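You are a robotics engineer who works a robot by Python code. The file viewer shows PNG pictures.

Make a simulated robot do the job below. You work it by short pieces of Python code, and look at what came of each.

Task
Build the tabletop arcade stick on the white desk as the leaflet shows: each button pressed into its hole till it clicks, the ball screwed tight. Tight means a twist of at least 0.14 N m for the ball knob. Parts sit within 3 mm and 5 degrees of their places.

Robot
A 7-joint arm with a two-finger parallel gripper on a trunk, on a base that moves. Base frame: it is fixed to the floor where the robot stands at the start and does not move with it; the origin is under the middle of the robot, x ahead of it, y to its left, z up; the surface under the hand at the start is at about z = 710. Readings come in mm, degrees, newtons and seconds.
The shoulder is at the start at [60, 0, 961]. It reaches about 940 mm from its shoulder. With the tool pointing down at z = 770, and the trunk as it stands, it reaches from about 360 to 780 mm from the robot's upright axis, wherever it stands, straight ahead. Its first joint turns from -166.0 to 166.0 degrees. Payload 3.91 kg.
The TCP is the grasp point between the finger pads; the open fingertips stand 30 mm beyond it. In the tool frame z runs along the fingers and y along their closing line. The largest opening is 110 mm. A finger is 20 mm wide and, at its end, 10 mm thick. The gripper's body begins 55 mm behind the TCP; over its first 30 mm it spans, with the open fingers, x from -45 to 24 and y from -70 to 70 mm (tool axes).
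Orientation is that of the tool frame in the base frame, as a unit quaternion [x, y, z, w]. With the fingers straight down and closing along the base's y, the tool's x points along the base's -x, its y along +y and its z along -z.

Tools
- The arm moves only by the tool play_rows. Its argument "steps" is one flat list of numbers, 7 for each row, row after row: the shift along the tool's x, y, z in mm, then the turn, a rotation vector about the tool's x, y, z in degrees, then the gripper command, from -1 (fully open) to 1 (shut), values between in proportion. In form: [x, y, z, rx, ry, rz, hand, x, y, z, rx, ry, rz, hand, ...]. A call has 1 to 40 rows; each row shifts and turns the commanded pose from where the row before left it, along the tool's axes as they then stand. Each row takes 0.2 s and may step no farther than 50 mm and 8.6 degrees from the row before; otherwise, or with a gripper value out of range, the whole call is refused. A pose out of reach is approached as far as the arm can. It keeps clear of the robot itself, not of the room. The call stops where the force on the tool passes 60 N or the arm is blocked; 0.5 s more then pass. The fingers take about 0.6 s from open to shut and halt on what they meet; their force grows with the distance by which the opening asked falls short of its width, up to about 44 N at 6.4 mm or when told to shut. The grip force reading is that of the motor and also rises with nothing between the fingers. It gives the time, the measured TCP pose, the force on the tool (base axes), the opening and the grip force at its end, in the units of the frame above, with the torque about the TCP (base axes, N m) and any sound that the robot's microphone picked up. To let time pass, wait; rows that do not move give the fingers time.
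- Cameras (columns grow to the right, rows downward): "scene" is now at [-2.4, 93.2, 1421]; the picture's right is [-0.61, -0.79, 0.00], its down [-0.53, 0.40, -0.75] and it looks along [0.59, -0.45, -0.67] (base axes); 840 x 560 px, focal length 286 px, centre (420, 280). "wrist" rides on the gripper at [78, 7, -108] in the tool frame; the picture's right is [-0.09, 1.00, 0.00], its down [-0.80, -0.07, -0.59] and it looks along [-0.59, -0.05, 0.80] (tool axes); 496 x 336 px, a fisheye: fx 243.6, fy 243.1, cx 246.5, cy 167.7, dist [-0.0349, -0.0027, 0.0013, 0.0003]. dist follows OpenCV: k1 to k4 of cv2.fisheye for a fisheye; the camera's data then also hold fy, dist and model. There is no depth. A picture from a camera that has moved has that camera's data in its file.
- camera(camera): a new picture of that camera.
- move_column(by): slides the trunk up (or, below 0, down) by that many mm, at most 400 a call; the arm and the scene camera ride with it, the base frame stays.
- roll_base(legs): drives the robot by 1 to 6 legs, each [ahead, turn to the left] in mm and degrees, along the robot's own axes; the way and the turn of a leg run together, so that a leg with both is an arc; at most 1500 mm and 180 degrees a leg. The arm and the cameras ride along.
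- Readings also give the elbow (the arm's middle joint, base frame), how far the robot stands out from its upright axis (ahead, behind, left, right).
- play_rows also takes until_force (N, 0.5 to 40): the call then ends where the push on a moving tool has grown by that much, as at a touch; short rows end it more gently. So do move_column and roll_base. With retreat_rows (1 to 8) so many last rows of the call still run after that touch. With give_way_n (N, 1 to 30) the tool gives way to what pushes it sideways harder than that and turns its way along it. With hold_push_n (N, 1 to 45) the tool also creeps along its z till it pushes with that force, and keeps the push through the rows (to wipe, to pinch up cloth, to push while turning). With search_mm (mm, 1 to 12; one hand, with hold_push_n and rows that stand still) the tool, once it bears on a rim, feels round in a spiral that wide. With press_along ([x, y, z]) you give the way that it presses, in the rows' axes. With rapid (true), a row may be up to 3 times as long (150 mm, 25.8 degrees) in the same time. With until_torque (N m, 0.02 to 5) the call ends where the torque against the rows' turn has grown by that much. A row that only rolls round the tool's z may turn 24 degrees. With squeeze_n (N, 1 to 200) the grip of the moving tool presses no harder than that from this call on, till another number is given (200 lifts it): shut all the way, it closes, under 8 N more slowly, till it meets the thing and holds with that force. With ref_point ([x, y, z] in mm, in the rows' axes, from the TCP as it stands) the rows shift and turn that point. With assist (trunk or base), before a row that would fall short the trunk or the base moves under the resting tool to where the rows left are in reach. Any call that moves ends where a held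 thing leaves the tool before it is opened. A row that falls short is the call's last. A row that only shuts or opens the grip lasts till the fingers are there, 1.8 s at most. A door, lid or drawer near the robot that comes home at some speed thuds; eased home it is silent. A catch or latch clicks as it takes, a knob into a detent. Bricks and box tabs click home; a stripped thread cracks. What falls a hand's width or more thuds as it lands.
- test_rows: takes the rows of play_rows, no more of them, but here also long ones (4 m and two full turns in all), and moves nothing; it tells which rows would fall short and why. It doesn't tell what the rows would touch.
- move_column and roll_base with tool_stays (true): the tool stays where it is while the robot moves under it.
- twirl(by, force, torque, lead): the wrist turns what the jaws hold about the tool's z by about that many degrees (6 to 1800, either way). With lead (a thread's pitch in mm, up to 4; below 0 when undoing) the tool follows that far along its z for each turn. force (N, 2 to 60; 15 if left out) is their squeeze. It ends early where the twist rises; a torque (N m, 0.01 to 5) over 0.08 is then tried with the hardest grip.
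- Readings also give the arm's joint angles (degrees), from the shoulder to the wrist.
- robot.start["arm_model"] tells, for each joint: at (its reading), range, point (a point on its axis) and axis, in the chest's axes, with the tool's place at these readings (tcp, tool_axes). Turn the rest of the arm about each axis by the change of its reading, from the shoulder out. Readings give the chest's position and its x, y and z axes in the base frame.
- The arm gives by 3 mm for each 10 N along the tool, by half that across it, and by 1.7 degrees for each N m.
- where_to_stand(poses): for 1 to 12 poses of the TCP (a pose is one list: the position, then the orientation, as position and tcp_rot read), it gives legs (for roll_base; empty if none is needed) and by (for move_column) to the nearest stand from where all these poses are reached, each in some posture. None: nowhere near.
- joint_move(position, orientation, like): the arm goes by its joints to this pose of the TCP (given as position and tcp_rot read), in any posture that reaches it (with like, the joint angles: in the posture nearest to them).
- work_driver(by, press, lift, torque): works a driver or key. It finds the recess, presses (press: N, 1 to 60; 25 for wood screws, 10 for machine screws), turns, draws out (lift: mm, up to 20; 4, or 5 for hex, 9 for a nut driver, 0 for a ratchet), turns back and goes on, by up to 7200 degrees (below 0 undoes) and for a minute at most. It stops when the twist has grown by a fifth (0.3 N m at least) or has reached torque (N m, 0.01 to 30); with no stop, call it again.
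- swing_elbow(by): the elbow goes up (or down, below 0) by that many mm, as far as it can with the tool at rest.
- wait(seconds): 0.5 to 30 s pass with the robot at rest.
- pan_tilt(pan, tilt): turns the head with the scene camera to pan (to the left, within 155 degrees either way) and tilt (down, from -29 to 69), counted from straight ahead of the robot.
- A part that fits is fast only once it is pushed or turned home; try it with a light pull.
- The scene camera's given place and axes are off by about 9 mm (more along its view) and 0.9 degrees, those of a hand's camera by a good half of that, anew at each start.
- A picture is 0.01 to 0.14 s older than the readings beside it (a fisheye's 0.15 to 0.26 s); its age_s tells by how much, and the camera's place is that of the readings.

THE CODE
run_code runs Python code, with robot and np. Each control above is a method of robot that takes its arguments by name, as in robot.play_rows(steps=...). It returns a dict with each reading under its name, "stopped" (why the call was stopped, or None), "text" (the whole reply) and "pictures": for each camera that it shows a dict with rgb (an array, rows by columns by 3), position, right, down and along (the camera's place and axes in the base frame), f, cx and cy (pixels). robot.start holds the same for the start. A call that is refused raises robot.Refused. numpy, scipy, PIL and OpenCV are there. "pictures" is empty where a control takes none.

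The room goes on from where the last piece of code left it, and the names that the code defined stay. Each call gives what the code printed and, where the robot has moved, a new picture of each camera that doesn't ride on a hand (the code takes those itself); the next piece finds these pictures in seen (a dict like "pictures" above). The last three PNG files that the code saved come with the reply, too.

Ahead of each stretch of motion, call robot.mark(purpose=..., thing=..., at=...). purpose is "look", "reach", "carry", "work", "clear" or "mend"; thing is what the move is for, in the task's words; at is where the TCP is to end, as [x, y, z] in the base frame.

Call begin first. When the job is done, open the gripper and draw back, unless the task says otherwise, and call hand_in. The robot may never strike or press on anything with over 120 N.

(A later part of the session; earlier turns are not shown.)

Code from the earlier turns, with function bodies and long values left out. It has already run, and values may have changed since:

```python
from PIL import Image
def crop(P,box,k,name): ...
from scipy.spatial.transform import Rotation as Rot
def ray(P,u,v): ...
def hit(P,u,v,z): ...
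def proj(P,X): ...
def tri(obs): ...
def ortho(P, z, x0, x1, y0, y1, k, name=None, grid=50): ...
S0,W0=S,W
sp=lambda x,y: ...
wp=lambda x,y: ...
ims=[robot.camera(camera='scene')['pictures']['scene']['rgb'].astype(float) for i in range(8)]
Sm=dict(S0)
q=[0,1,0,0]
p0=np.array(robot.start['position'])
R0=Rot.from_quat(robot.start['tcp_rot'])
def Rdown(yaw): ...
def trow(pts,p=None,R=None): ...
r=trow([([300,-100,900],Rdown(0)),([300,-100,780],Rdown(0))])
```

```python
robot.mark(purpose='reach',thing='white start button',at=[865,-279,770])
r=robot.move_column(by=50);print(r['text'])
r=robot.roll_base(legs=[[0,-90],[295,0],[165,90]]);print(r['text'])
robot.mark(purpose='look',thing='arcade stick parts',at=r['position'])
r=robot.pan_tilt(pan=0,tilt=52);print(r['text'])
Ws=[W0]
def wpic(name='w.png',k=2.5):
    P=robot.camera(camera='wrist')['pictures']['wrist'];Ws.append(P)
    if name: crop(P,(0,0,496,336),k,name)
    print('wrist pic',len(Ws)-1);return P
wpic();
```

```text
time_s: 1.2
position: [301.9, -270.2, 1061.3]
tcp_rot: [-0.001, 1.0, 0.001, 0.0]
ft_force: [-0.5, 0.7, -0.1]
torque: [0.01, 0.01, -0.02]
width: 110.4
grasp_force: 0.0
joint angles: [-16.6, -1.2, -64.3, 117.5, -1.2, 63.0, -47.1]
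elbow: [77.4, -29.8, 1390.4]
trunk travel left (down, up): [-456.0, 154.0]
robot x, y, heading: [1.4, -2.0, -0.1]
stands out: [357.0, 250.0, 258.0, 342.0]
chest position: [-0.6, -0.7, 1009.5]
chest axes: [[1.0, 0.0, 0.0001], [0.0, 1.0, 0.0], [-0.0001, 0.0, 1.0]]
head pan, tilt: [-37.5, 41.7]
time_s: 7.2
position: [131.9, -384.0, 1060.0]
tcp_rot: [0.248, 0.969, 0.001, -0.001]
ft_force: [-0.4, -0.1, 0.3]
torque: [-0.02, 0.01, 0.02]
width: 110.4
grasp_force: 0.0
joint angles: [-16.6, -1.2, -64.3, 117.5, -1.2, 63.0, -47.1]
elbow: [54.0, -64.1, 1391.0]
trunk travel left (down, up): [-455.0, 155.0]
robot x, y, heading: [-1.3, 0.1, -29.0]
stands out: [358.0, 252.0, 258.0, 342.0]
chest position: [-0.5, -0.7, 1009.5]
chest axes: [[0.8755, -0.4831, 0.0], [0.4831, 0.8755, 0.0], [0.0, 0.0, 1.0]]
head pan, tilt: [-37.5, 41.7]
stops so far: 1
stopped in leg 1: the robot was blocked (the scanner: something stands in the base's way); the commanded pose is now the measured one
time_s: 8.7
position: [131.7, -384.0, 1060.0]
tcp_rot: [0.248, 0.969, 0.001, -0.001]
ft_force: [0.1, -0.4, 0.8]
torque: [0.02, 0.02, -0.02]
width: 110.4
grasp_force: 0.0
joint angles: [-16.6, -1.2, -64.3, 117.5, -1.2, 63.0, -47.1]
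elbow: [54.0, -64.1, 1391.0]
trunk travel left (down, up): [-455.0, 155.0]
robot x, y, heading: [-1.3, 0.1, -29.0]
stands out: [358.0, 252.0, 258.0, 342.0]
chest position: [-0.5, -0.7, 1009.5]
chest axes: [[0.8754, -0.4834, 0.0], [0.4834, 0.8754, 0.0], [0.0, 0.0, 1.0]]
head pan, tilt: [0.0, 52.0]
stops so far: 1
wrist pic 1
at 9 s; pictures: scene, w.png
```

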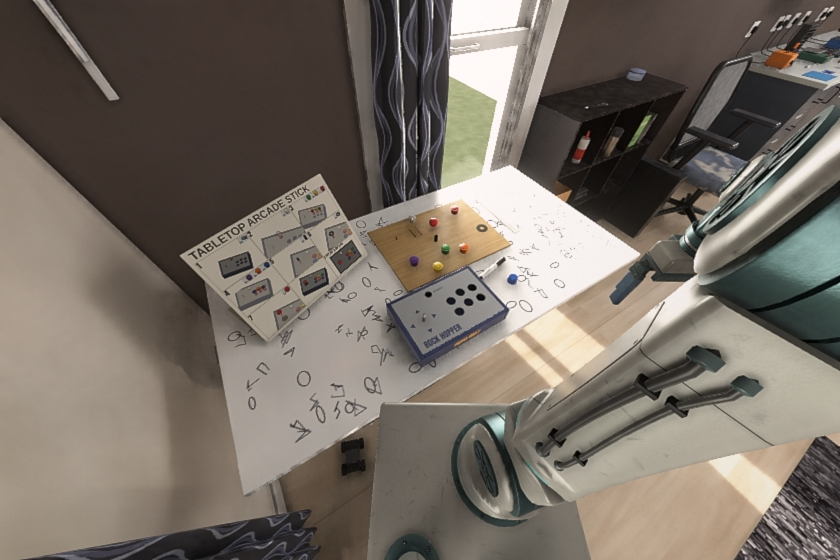

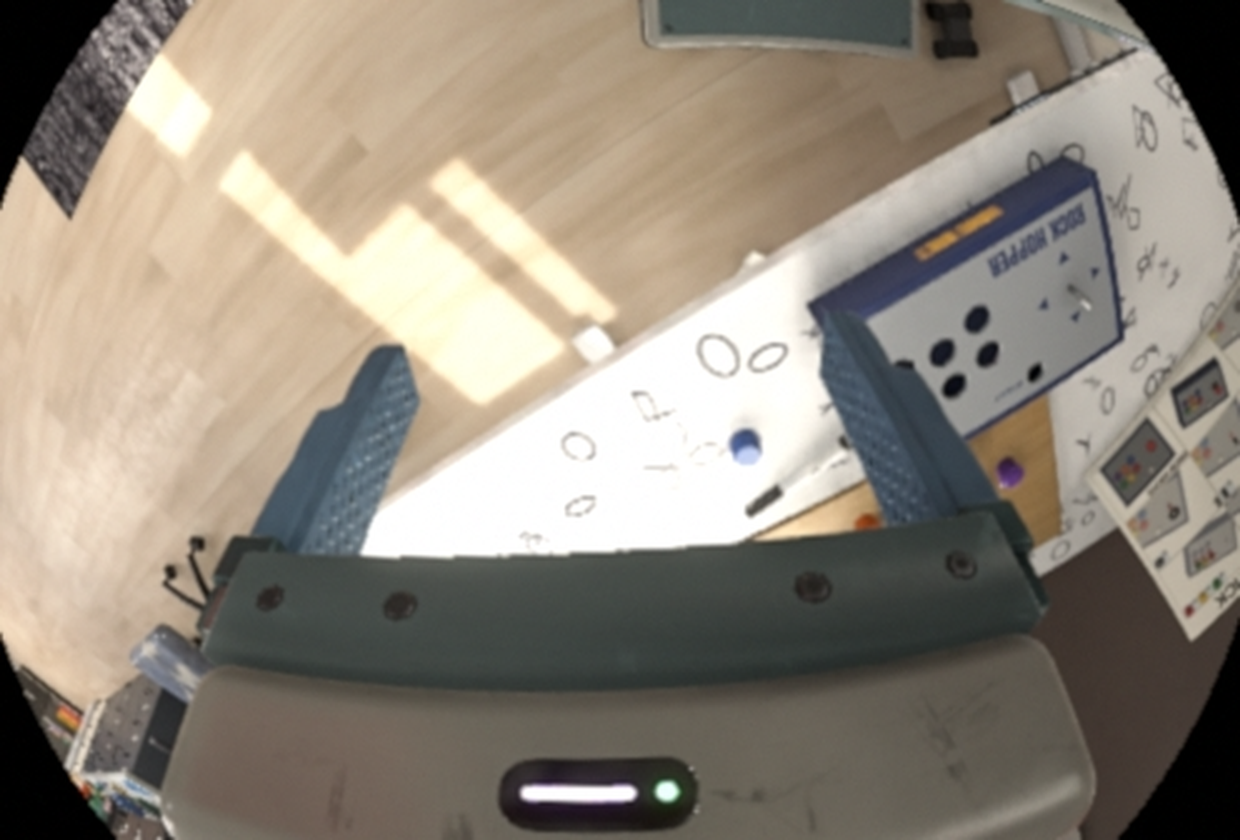

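```python
S1=seen['scene'];W1=Ws[1]
ortho(W1,20,-400,900,-1100,900,0.7,'a.png',100)
ortho(S1,20,-400,900,-1100,900,0.7,'b.png',100)
crop(S1,(230,370,480,560),5,'c.png')
print(S1['position'])
w=lambda P,x,y:(P,x/2.5-.5,y/2.5-.5)
print(tri([(S1,352,456),w(W1,951,28)]))
for a in [(590,345),(755,260),(1020,85)]: print(hit(*w(W1,*a),20))
```

```text
[  78.2  128.2 1454.7]
(array([369.19958069, 318.77332781, -69.17312752]), [np.float64(7.9398883335023), np.float64(7.939888333502439)])
[ 568.88652205 -748.54067951   20.        ]
[ 589.70185526 -352.33754157   20.        ]
[515.05068693 386.52084005  20.        ]
at 9 s; pictures: a.png, b.png, c.png
```

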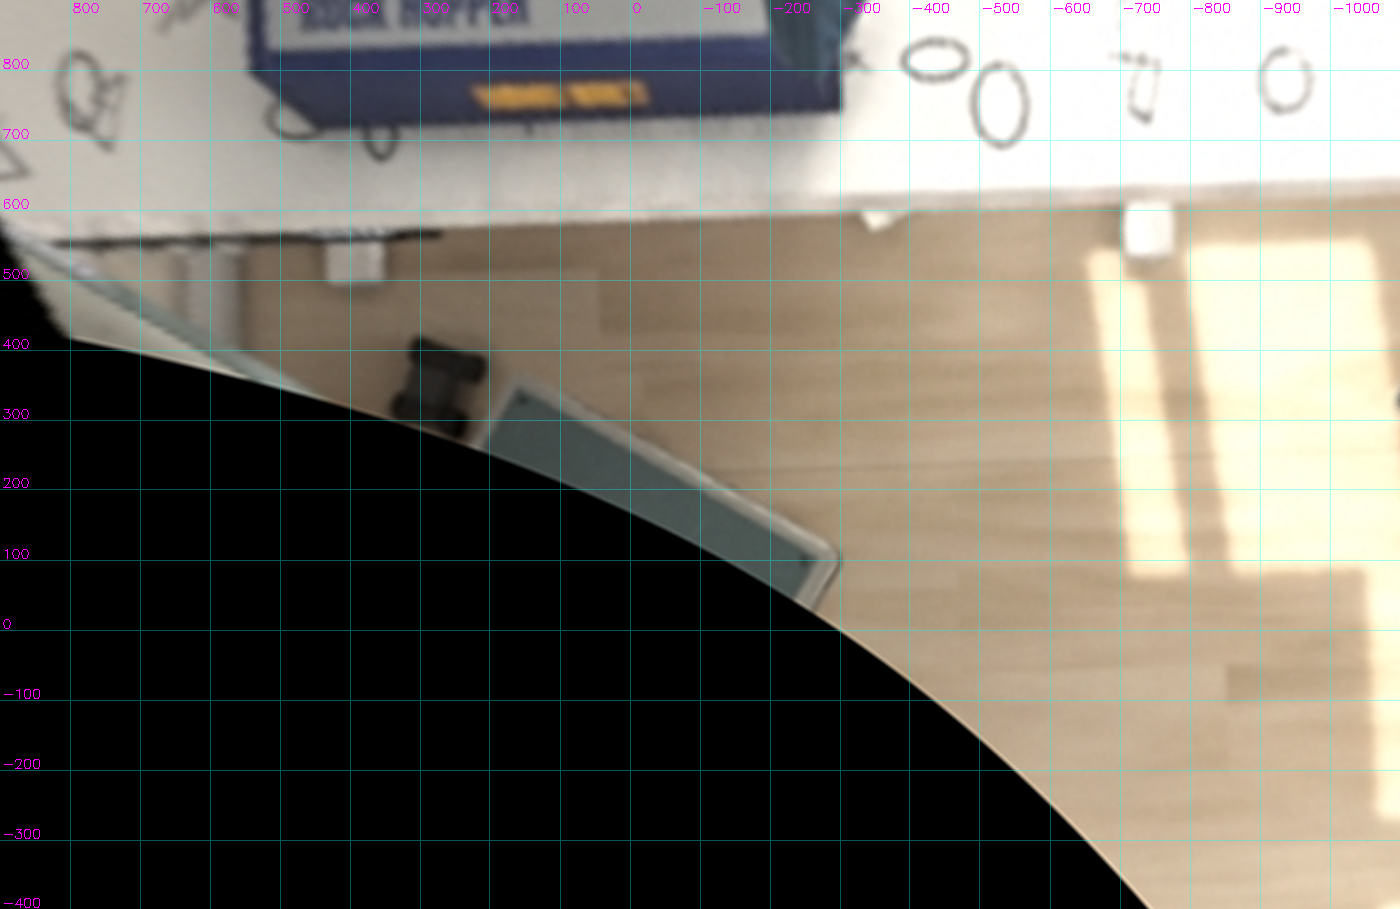

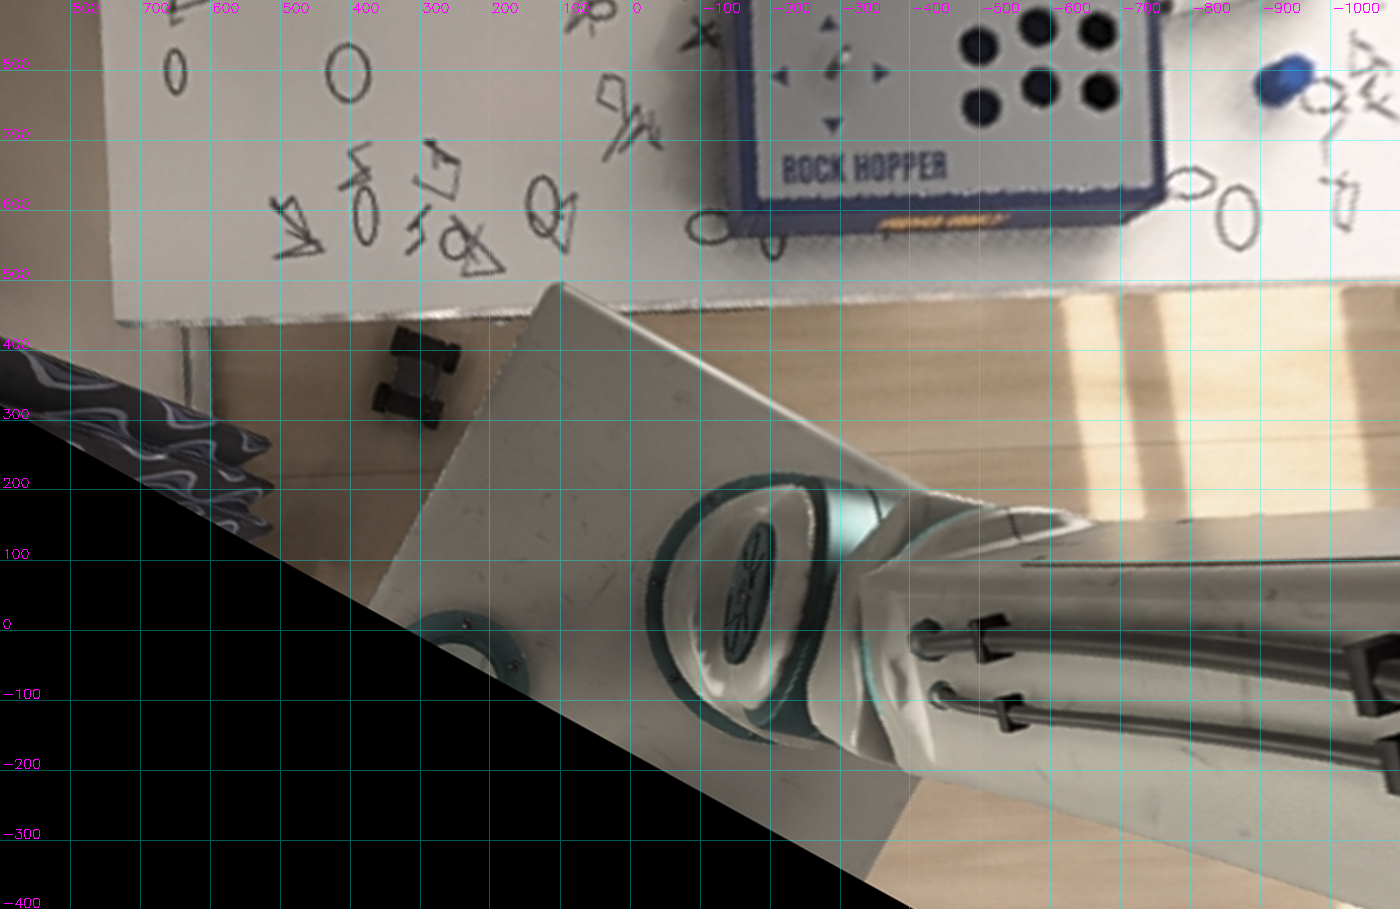

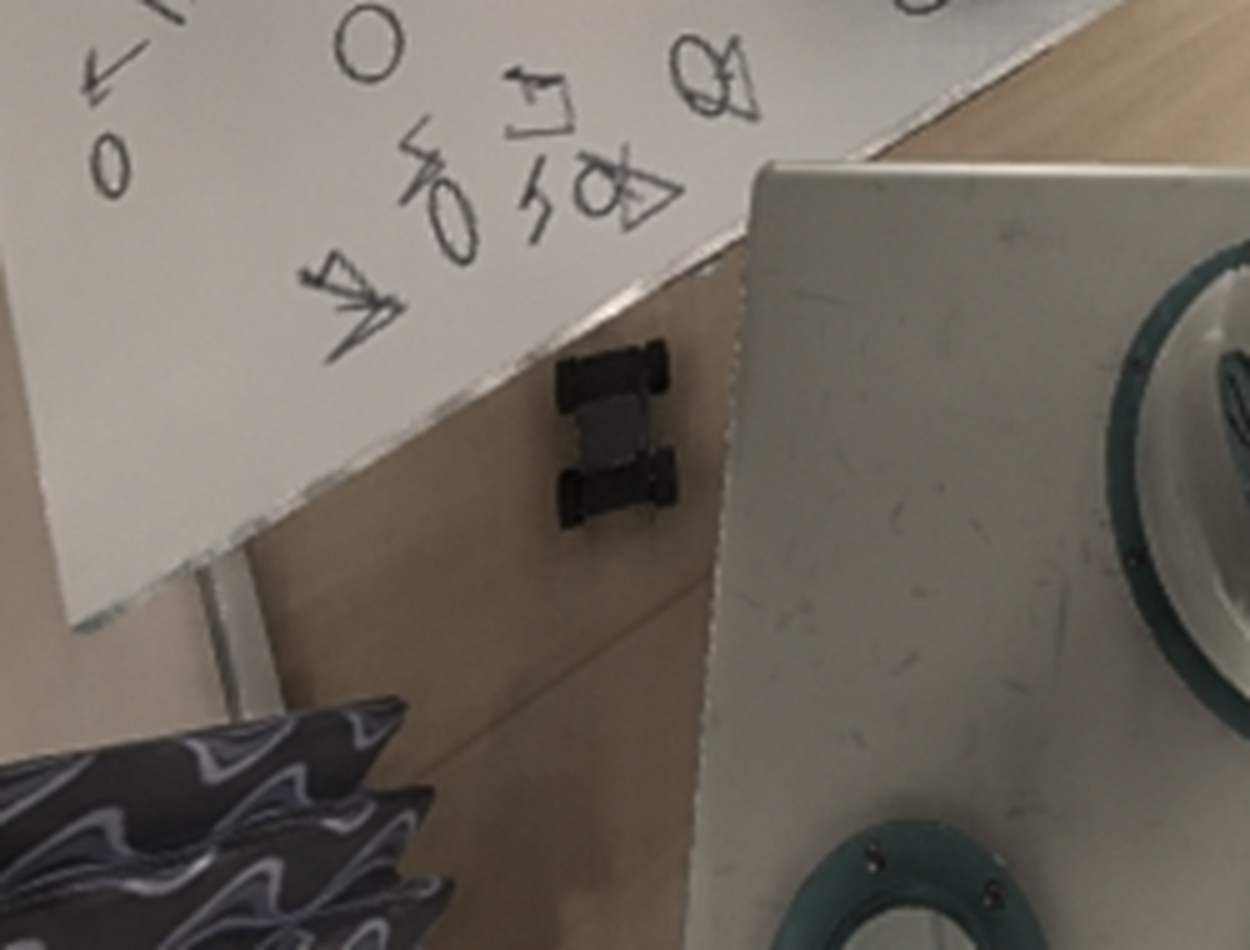

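```python
robot.mark(purpose='look',thing='floor round the base',at=r['position'])
r=robot.pan_tilt(pan=150,tilt=69)
S2=robot.camera(camera='scene')['pictures']['scene']
ortho(S2,20,-1200,500,-1000,900,0.7,'a.png',100);
```

```text
at 11 s; pictures: scene, a.png
```

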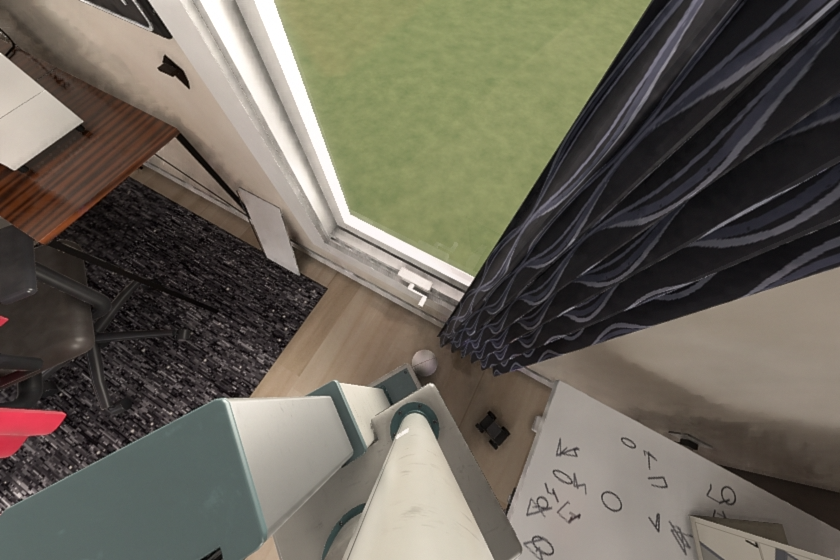

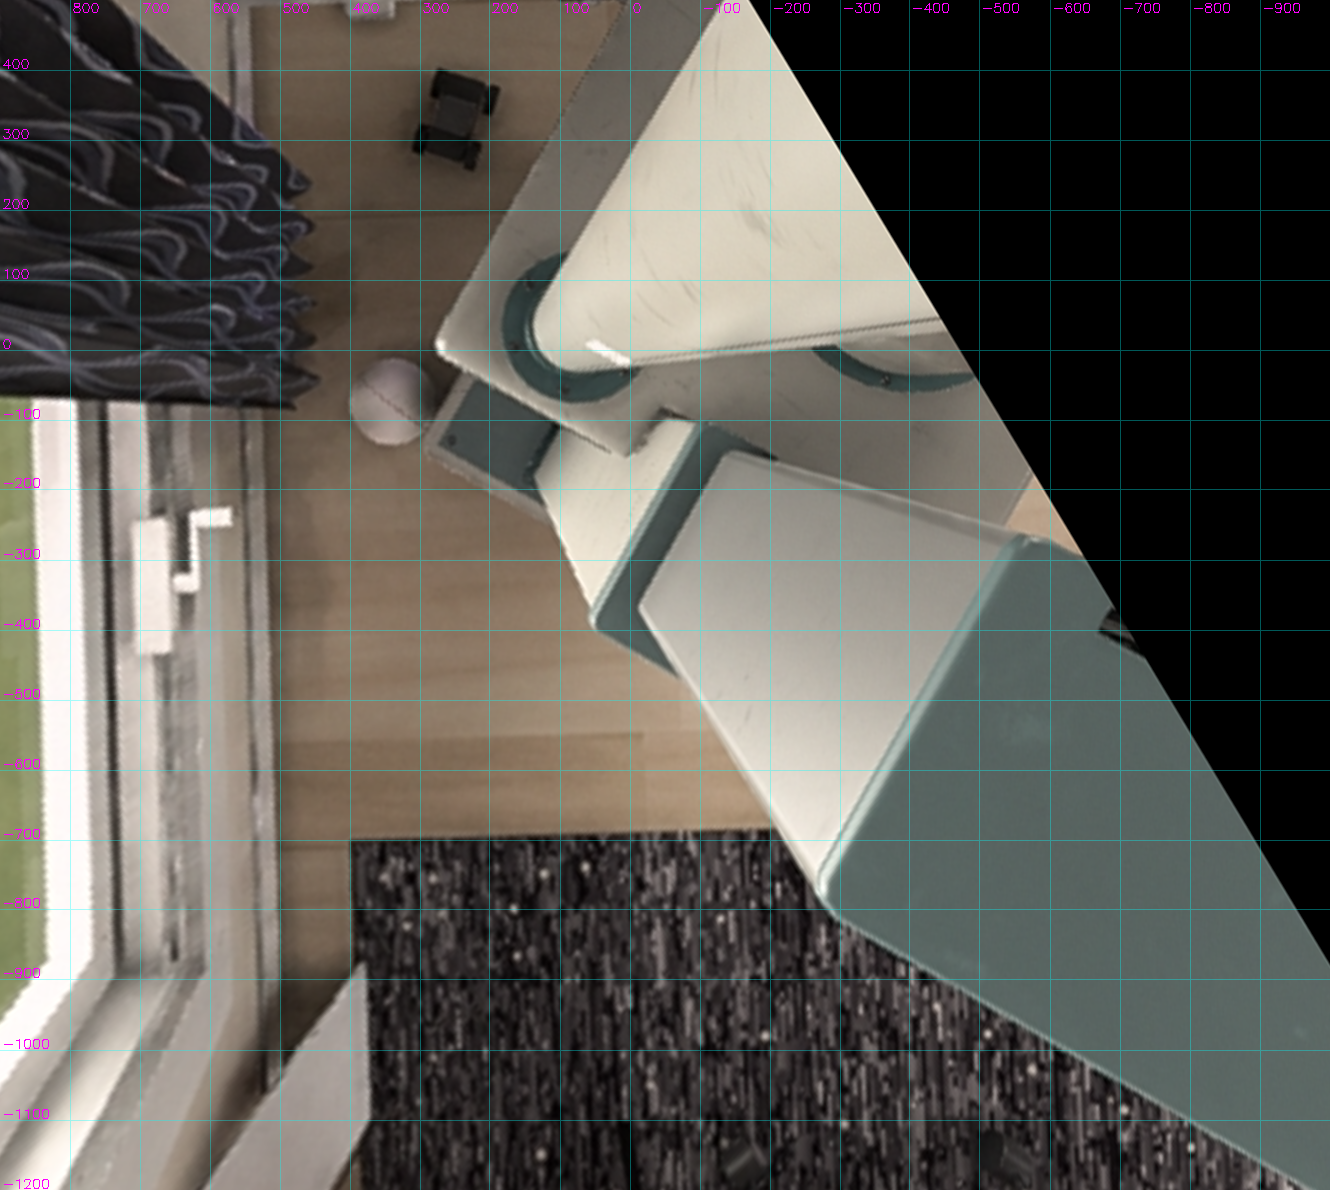

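```python
robot.mark(purpose='reach',thing='white start button',at=[865,-279,770])
r=robot.roll_base(legs=[[52,0],[0,-68],[270,0],[161,97]]);print(r['text'])
S3=robot.camera(camera='scene')['pictures']['scene']
ortho(S3,60,-600,500,-500,700,0.8,'a.png',100)
if not r['stopped']:
    robot.mark(purpose='look',thing='arcade stick parts',at=r['position'])
    r=robot.pan_tilt(pan=0,tilt=52);wpic()
```

```text
time_s: 19.7
position: [21.6, -430.2, 1059.3]
tcp_rot: [0.432, 0.902, 0.0, 0.001]
ft_force: [-0.4, -0.4, -0.7]
torque: [0.03, -0.01, -0.01]
width: 110.4
grasp_force: 0.0
joint angles: [-16.6, -1.2, -64.3, 117.5, -1.2, 63.0, -47.1]
elbow: [70.7, -104.2, 1392.9]
the trunk leant on something, up to 23 N
trunk travel left (down, up): [-455.0, 155.0]
robot x, y, heading: [42.7, -23.2, -51.2]
stands out: [358.0, 257.0, 269.0, 342.0]
chest position: [44.3, -25.2, 1010.2]
chest axes: [[0.6272, -0.7789, 0.0], [0.7789, 0.6272, 0.0], [0.0, 0.0, 1.0]]
head pan, tilt: [150.0, 68.8]
stops so far: 2
stopped in leg 2: the robot was blocked (trunk on something outside, left, 0.76 m up); the commanded pose is now the measured one
at 20 s; pictures: scene, a.png
```

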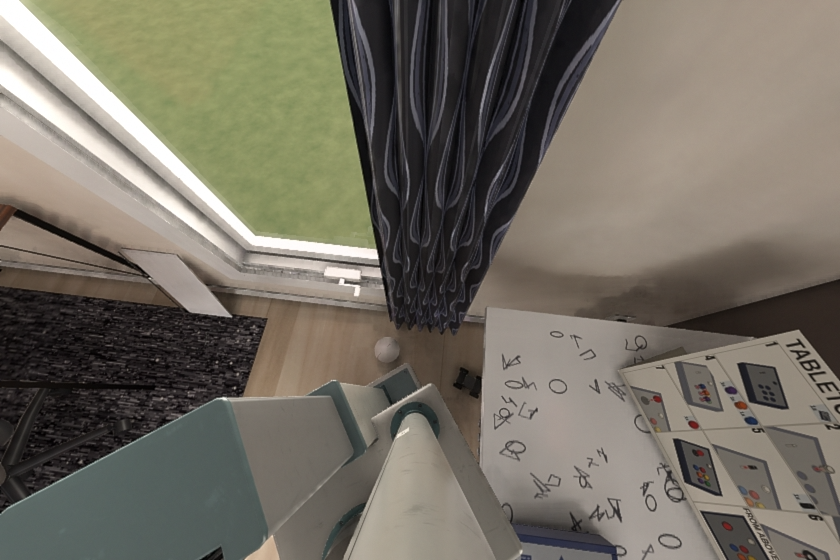

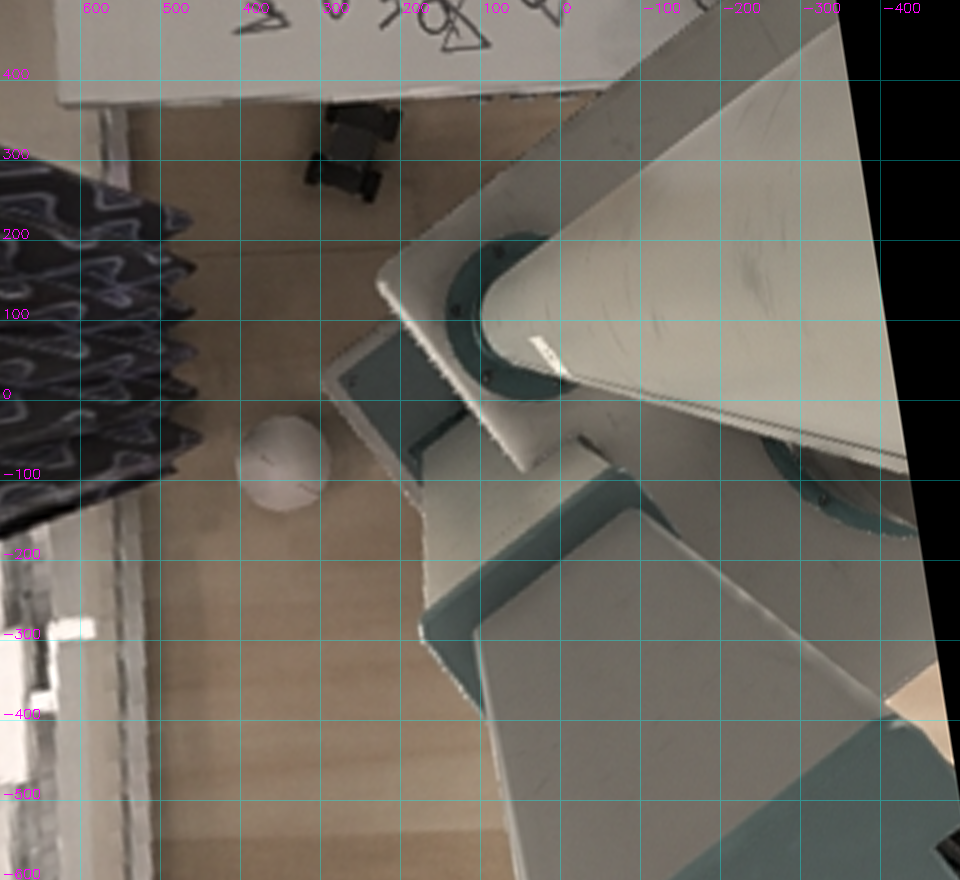

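```python
robot.mark(purpose='look',thing='arcade stick case',at=r['position'])
r=robot.pan_tilt(pan=0,tilt=55)
S4=robot.camera(camera='scene')['pictures']['scene'];W2=wpic()
a=ortho(S4,760,200,700,-500,150,1.2,'a.png');b=ortho(S1,760,200,700,-500,150,1.2,'b.png')
Image.fromarray(np.hstack([np.array(Image.open('a.png')),np.array(Image.open('b.png'))])).save('b.png')
ortho(W2,760,100,600,-500,150,1.8,'a.png');
```

```text
wrist pic 2
at 22 s; pictures: scene, w.png, b.png, a.png
```

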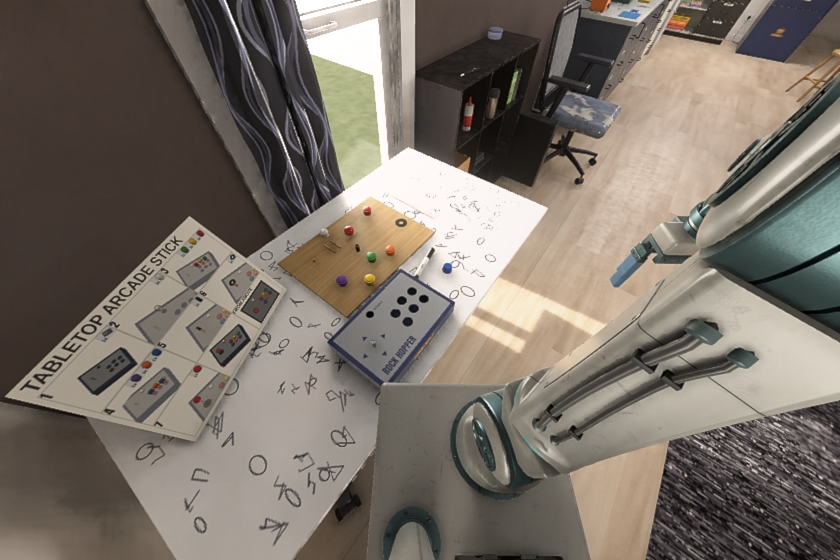

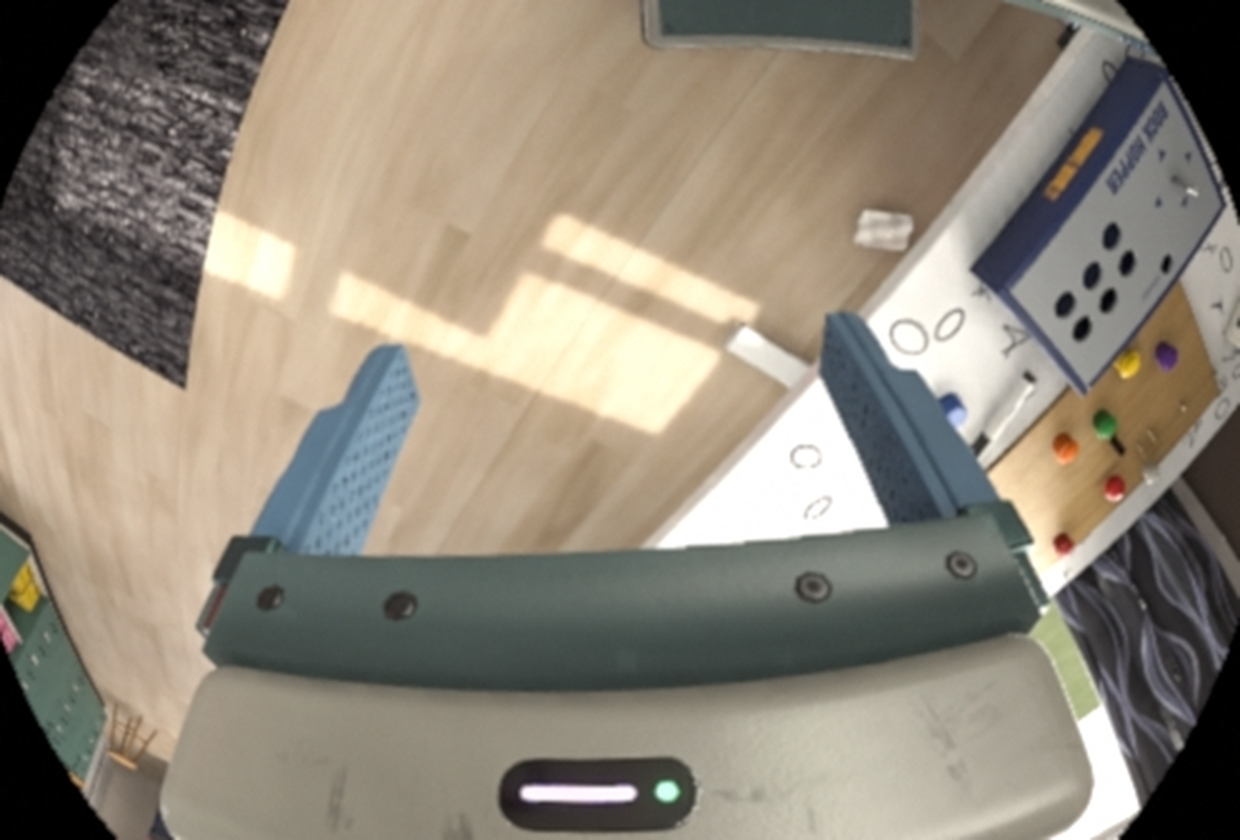

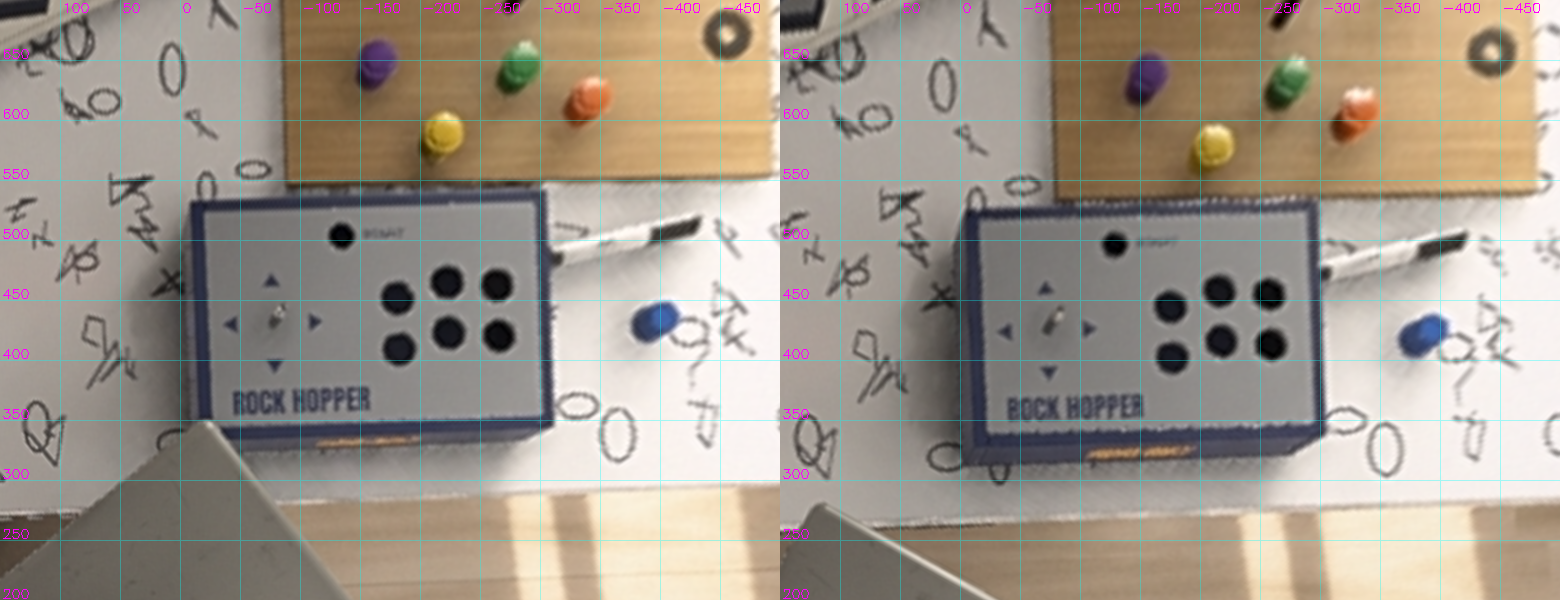

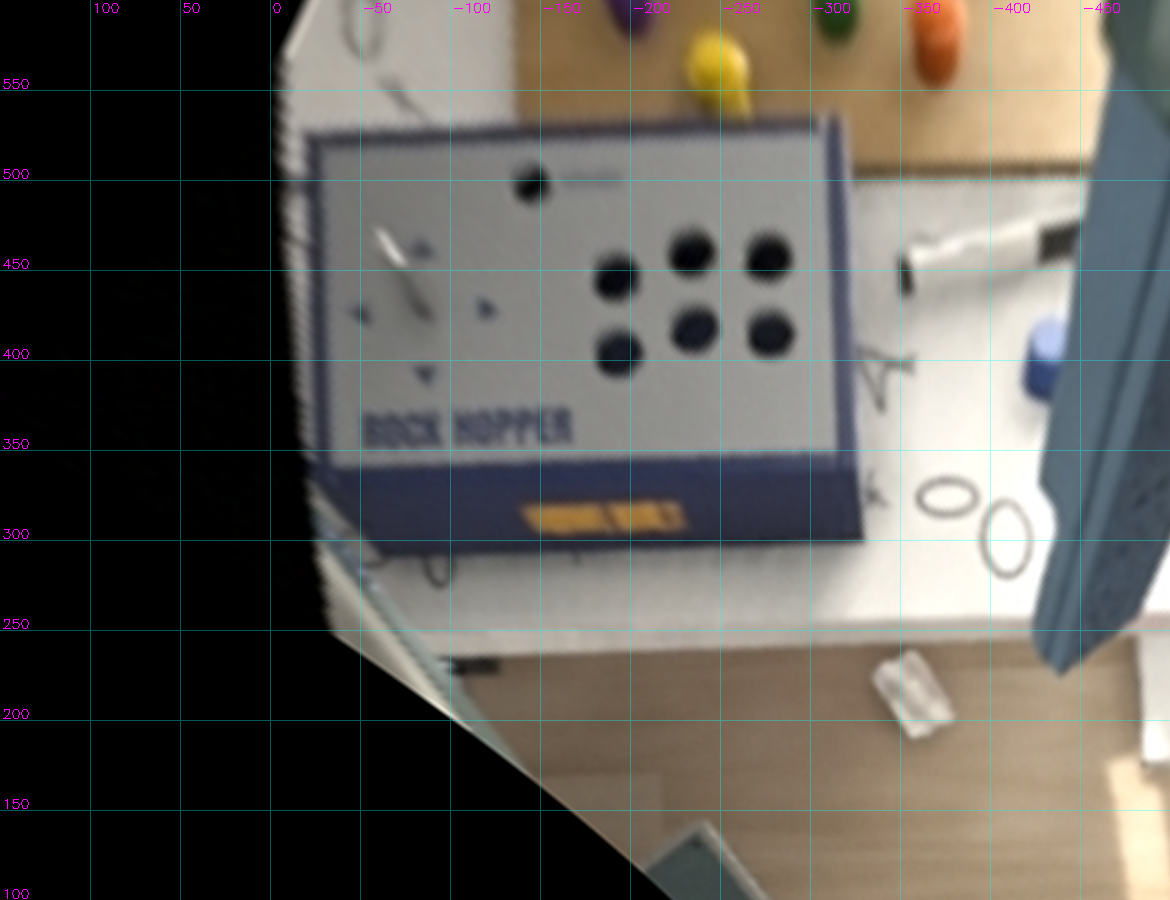

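```python
robot.mark(purpose='mend',thing='trunk clear of the case',at=[21.6,-430.2,1110])
r=robot.move_column(by=50);print(r['text'])
if not r['stopped']:
    robot.mark(purpose='reach',thing='white start button',at=[865,-279,770])
    r=robot.roll_base(legs=[[0,-29.0],[381,0],[0,80.2]]);print(r['text'])
    wpic()
```

```text
time_s: 23.7
position: [21.7, -429.4, 1111.2]
tcp_rot: [0.432, 0.902, 0.0, 0.0]
ft_force: [0.5, -0.2, 0.7]
torque: [-0.01, 0.01, 0.0]
width: 110.4
grasp_force: 0.0
joint angles: [-15.6, -1.2, -63.3, 117.4, -1.2, 63.2, -47.1]
elbow: [68.0, -102.0, 1439.6]
trunk travel left (down, up): [-505.0, 105.0]
robot x, y, heading: [42.7, -23.2, -51.1]
stands out: [358.0, 257.0, 258.0, 342.0]
chest position: [44.7, -23.7, 1060.8]
chest axes: [[0.6278, -0.7783, 0.0001], [0.7783, 0.6278, 0.0], [-0.0001, 0.0001, 1.0]]
head pan, tilt: [0.0, 55.0]
stops so far: 2
time_s: 30.8
position: [408.7, -673.1, 1110.1]
tcp_rot: [0.002, 1.0, 0.0, 0.0]
ft_force: [0.2, 0.5, 0.9]
torque: [0.03, 0.03, 0.03]
width: 110.4
grasp_force: 0.0
joint angles: [-15.6, -1.3, -63.2, 117.5, -1.3, 63.1, -47.0]
elbow: [185.0, -429.7, 1439.6]
trunk travel left (down, up): [-505.0, 105.0]
robot x, y, heading: [105.0, -400.6, -0.1]
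stands out: [357.0, 250.0, 258.0, 341.0]
chest position: [108.4, -400.9, 1058.9]
chest axes: [[1.0, -0.0036, 0.0], [0.0036, 1.0, 0.0], [0.0, 0.0, 1.0]]
head pan, tilt: [0.0, 55.0]
stops so far: 2
wrist pic 3
at 31 s; pictures: scene, w.png
```

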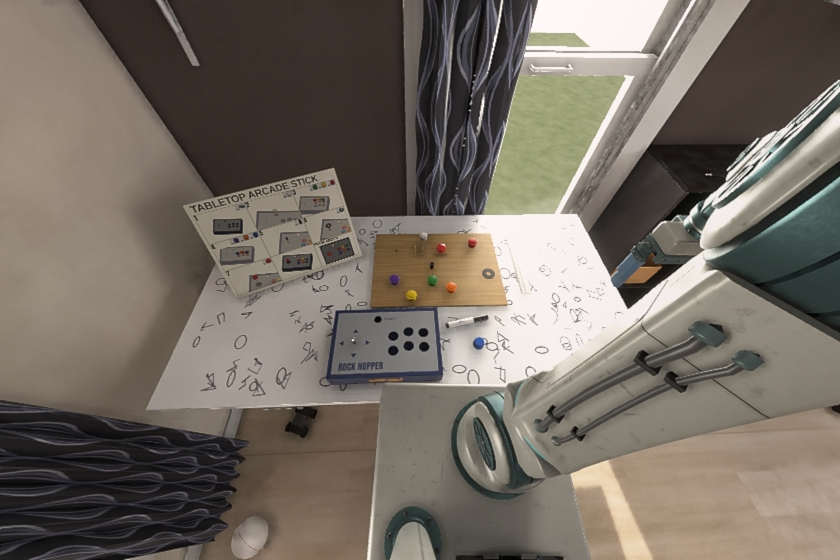

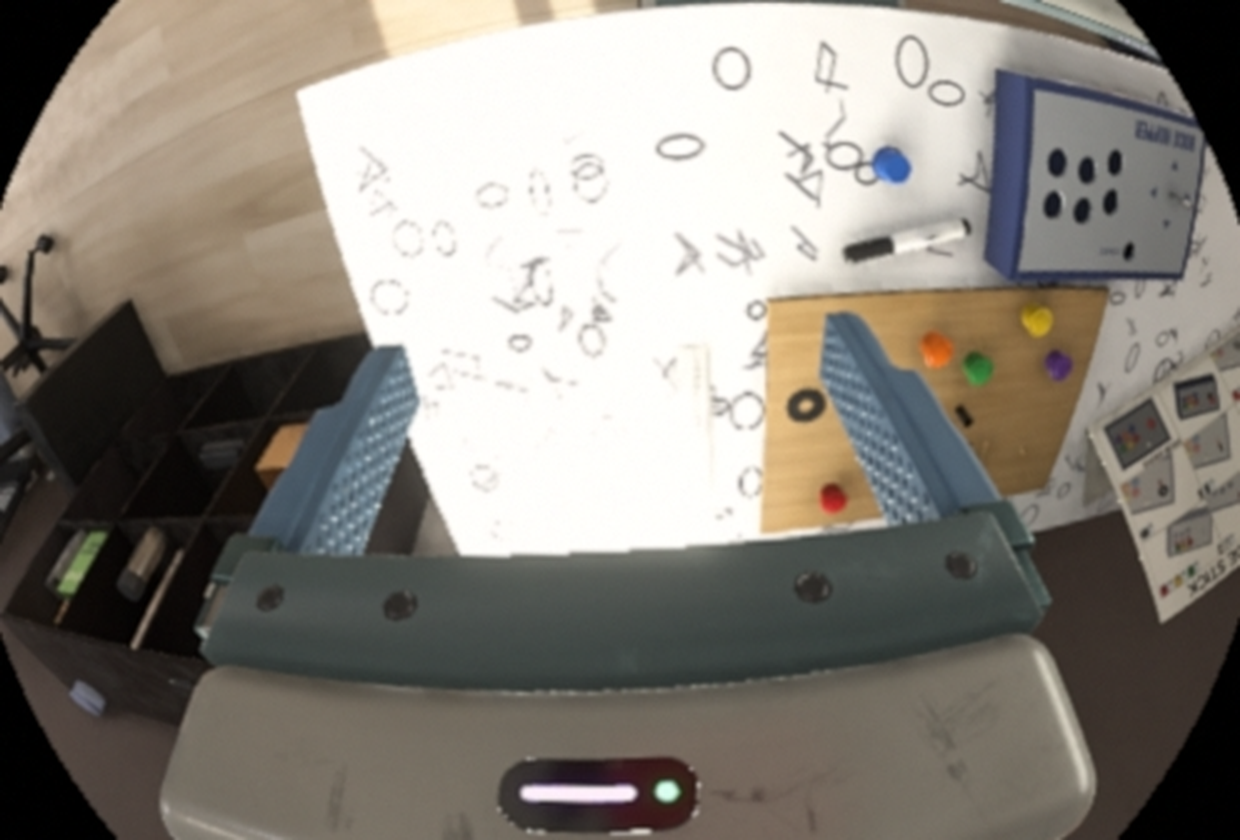

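```python
S5=dict(seen['scene']);S5['rgb']=np.mean([robot.camera(camera='scene')['pictures']['scene']['rgb'].astype(float) for i in range(6)],0).astype(np.uint8)
W3=Ws[3]
ortho(S5,714,280,950,-700,0,1.7,'a.png');ortho(W3,714,280,950,-700,0,1.7,'b.png')
crop(S5,(365,225,515,355),8,'c.png')
```

```text
at 31 s; pictures: a.png, b.png, c.png
```

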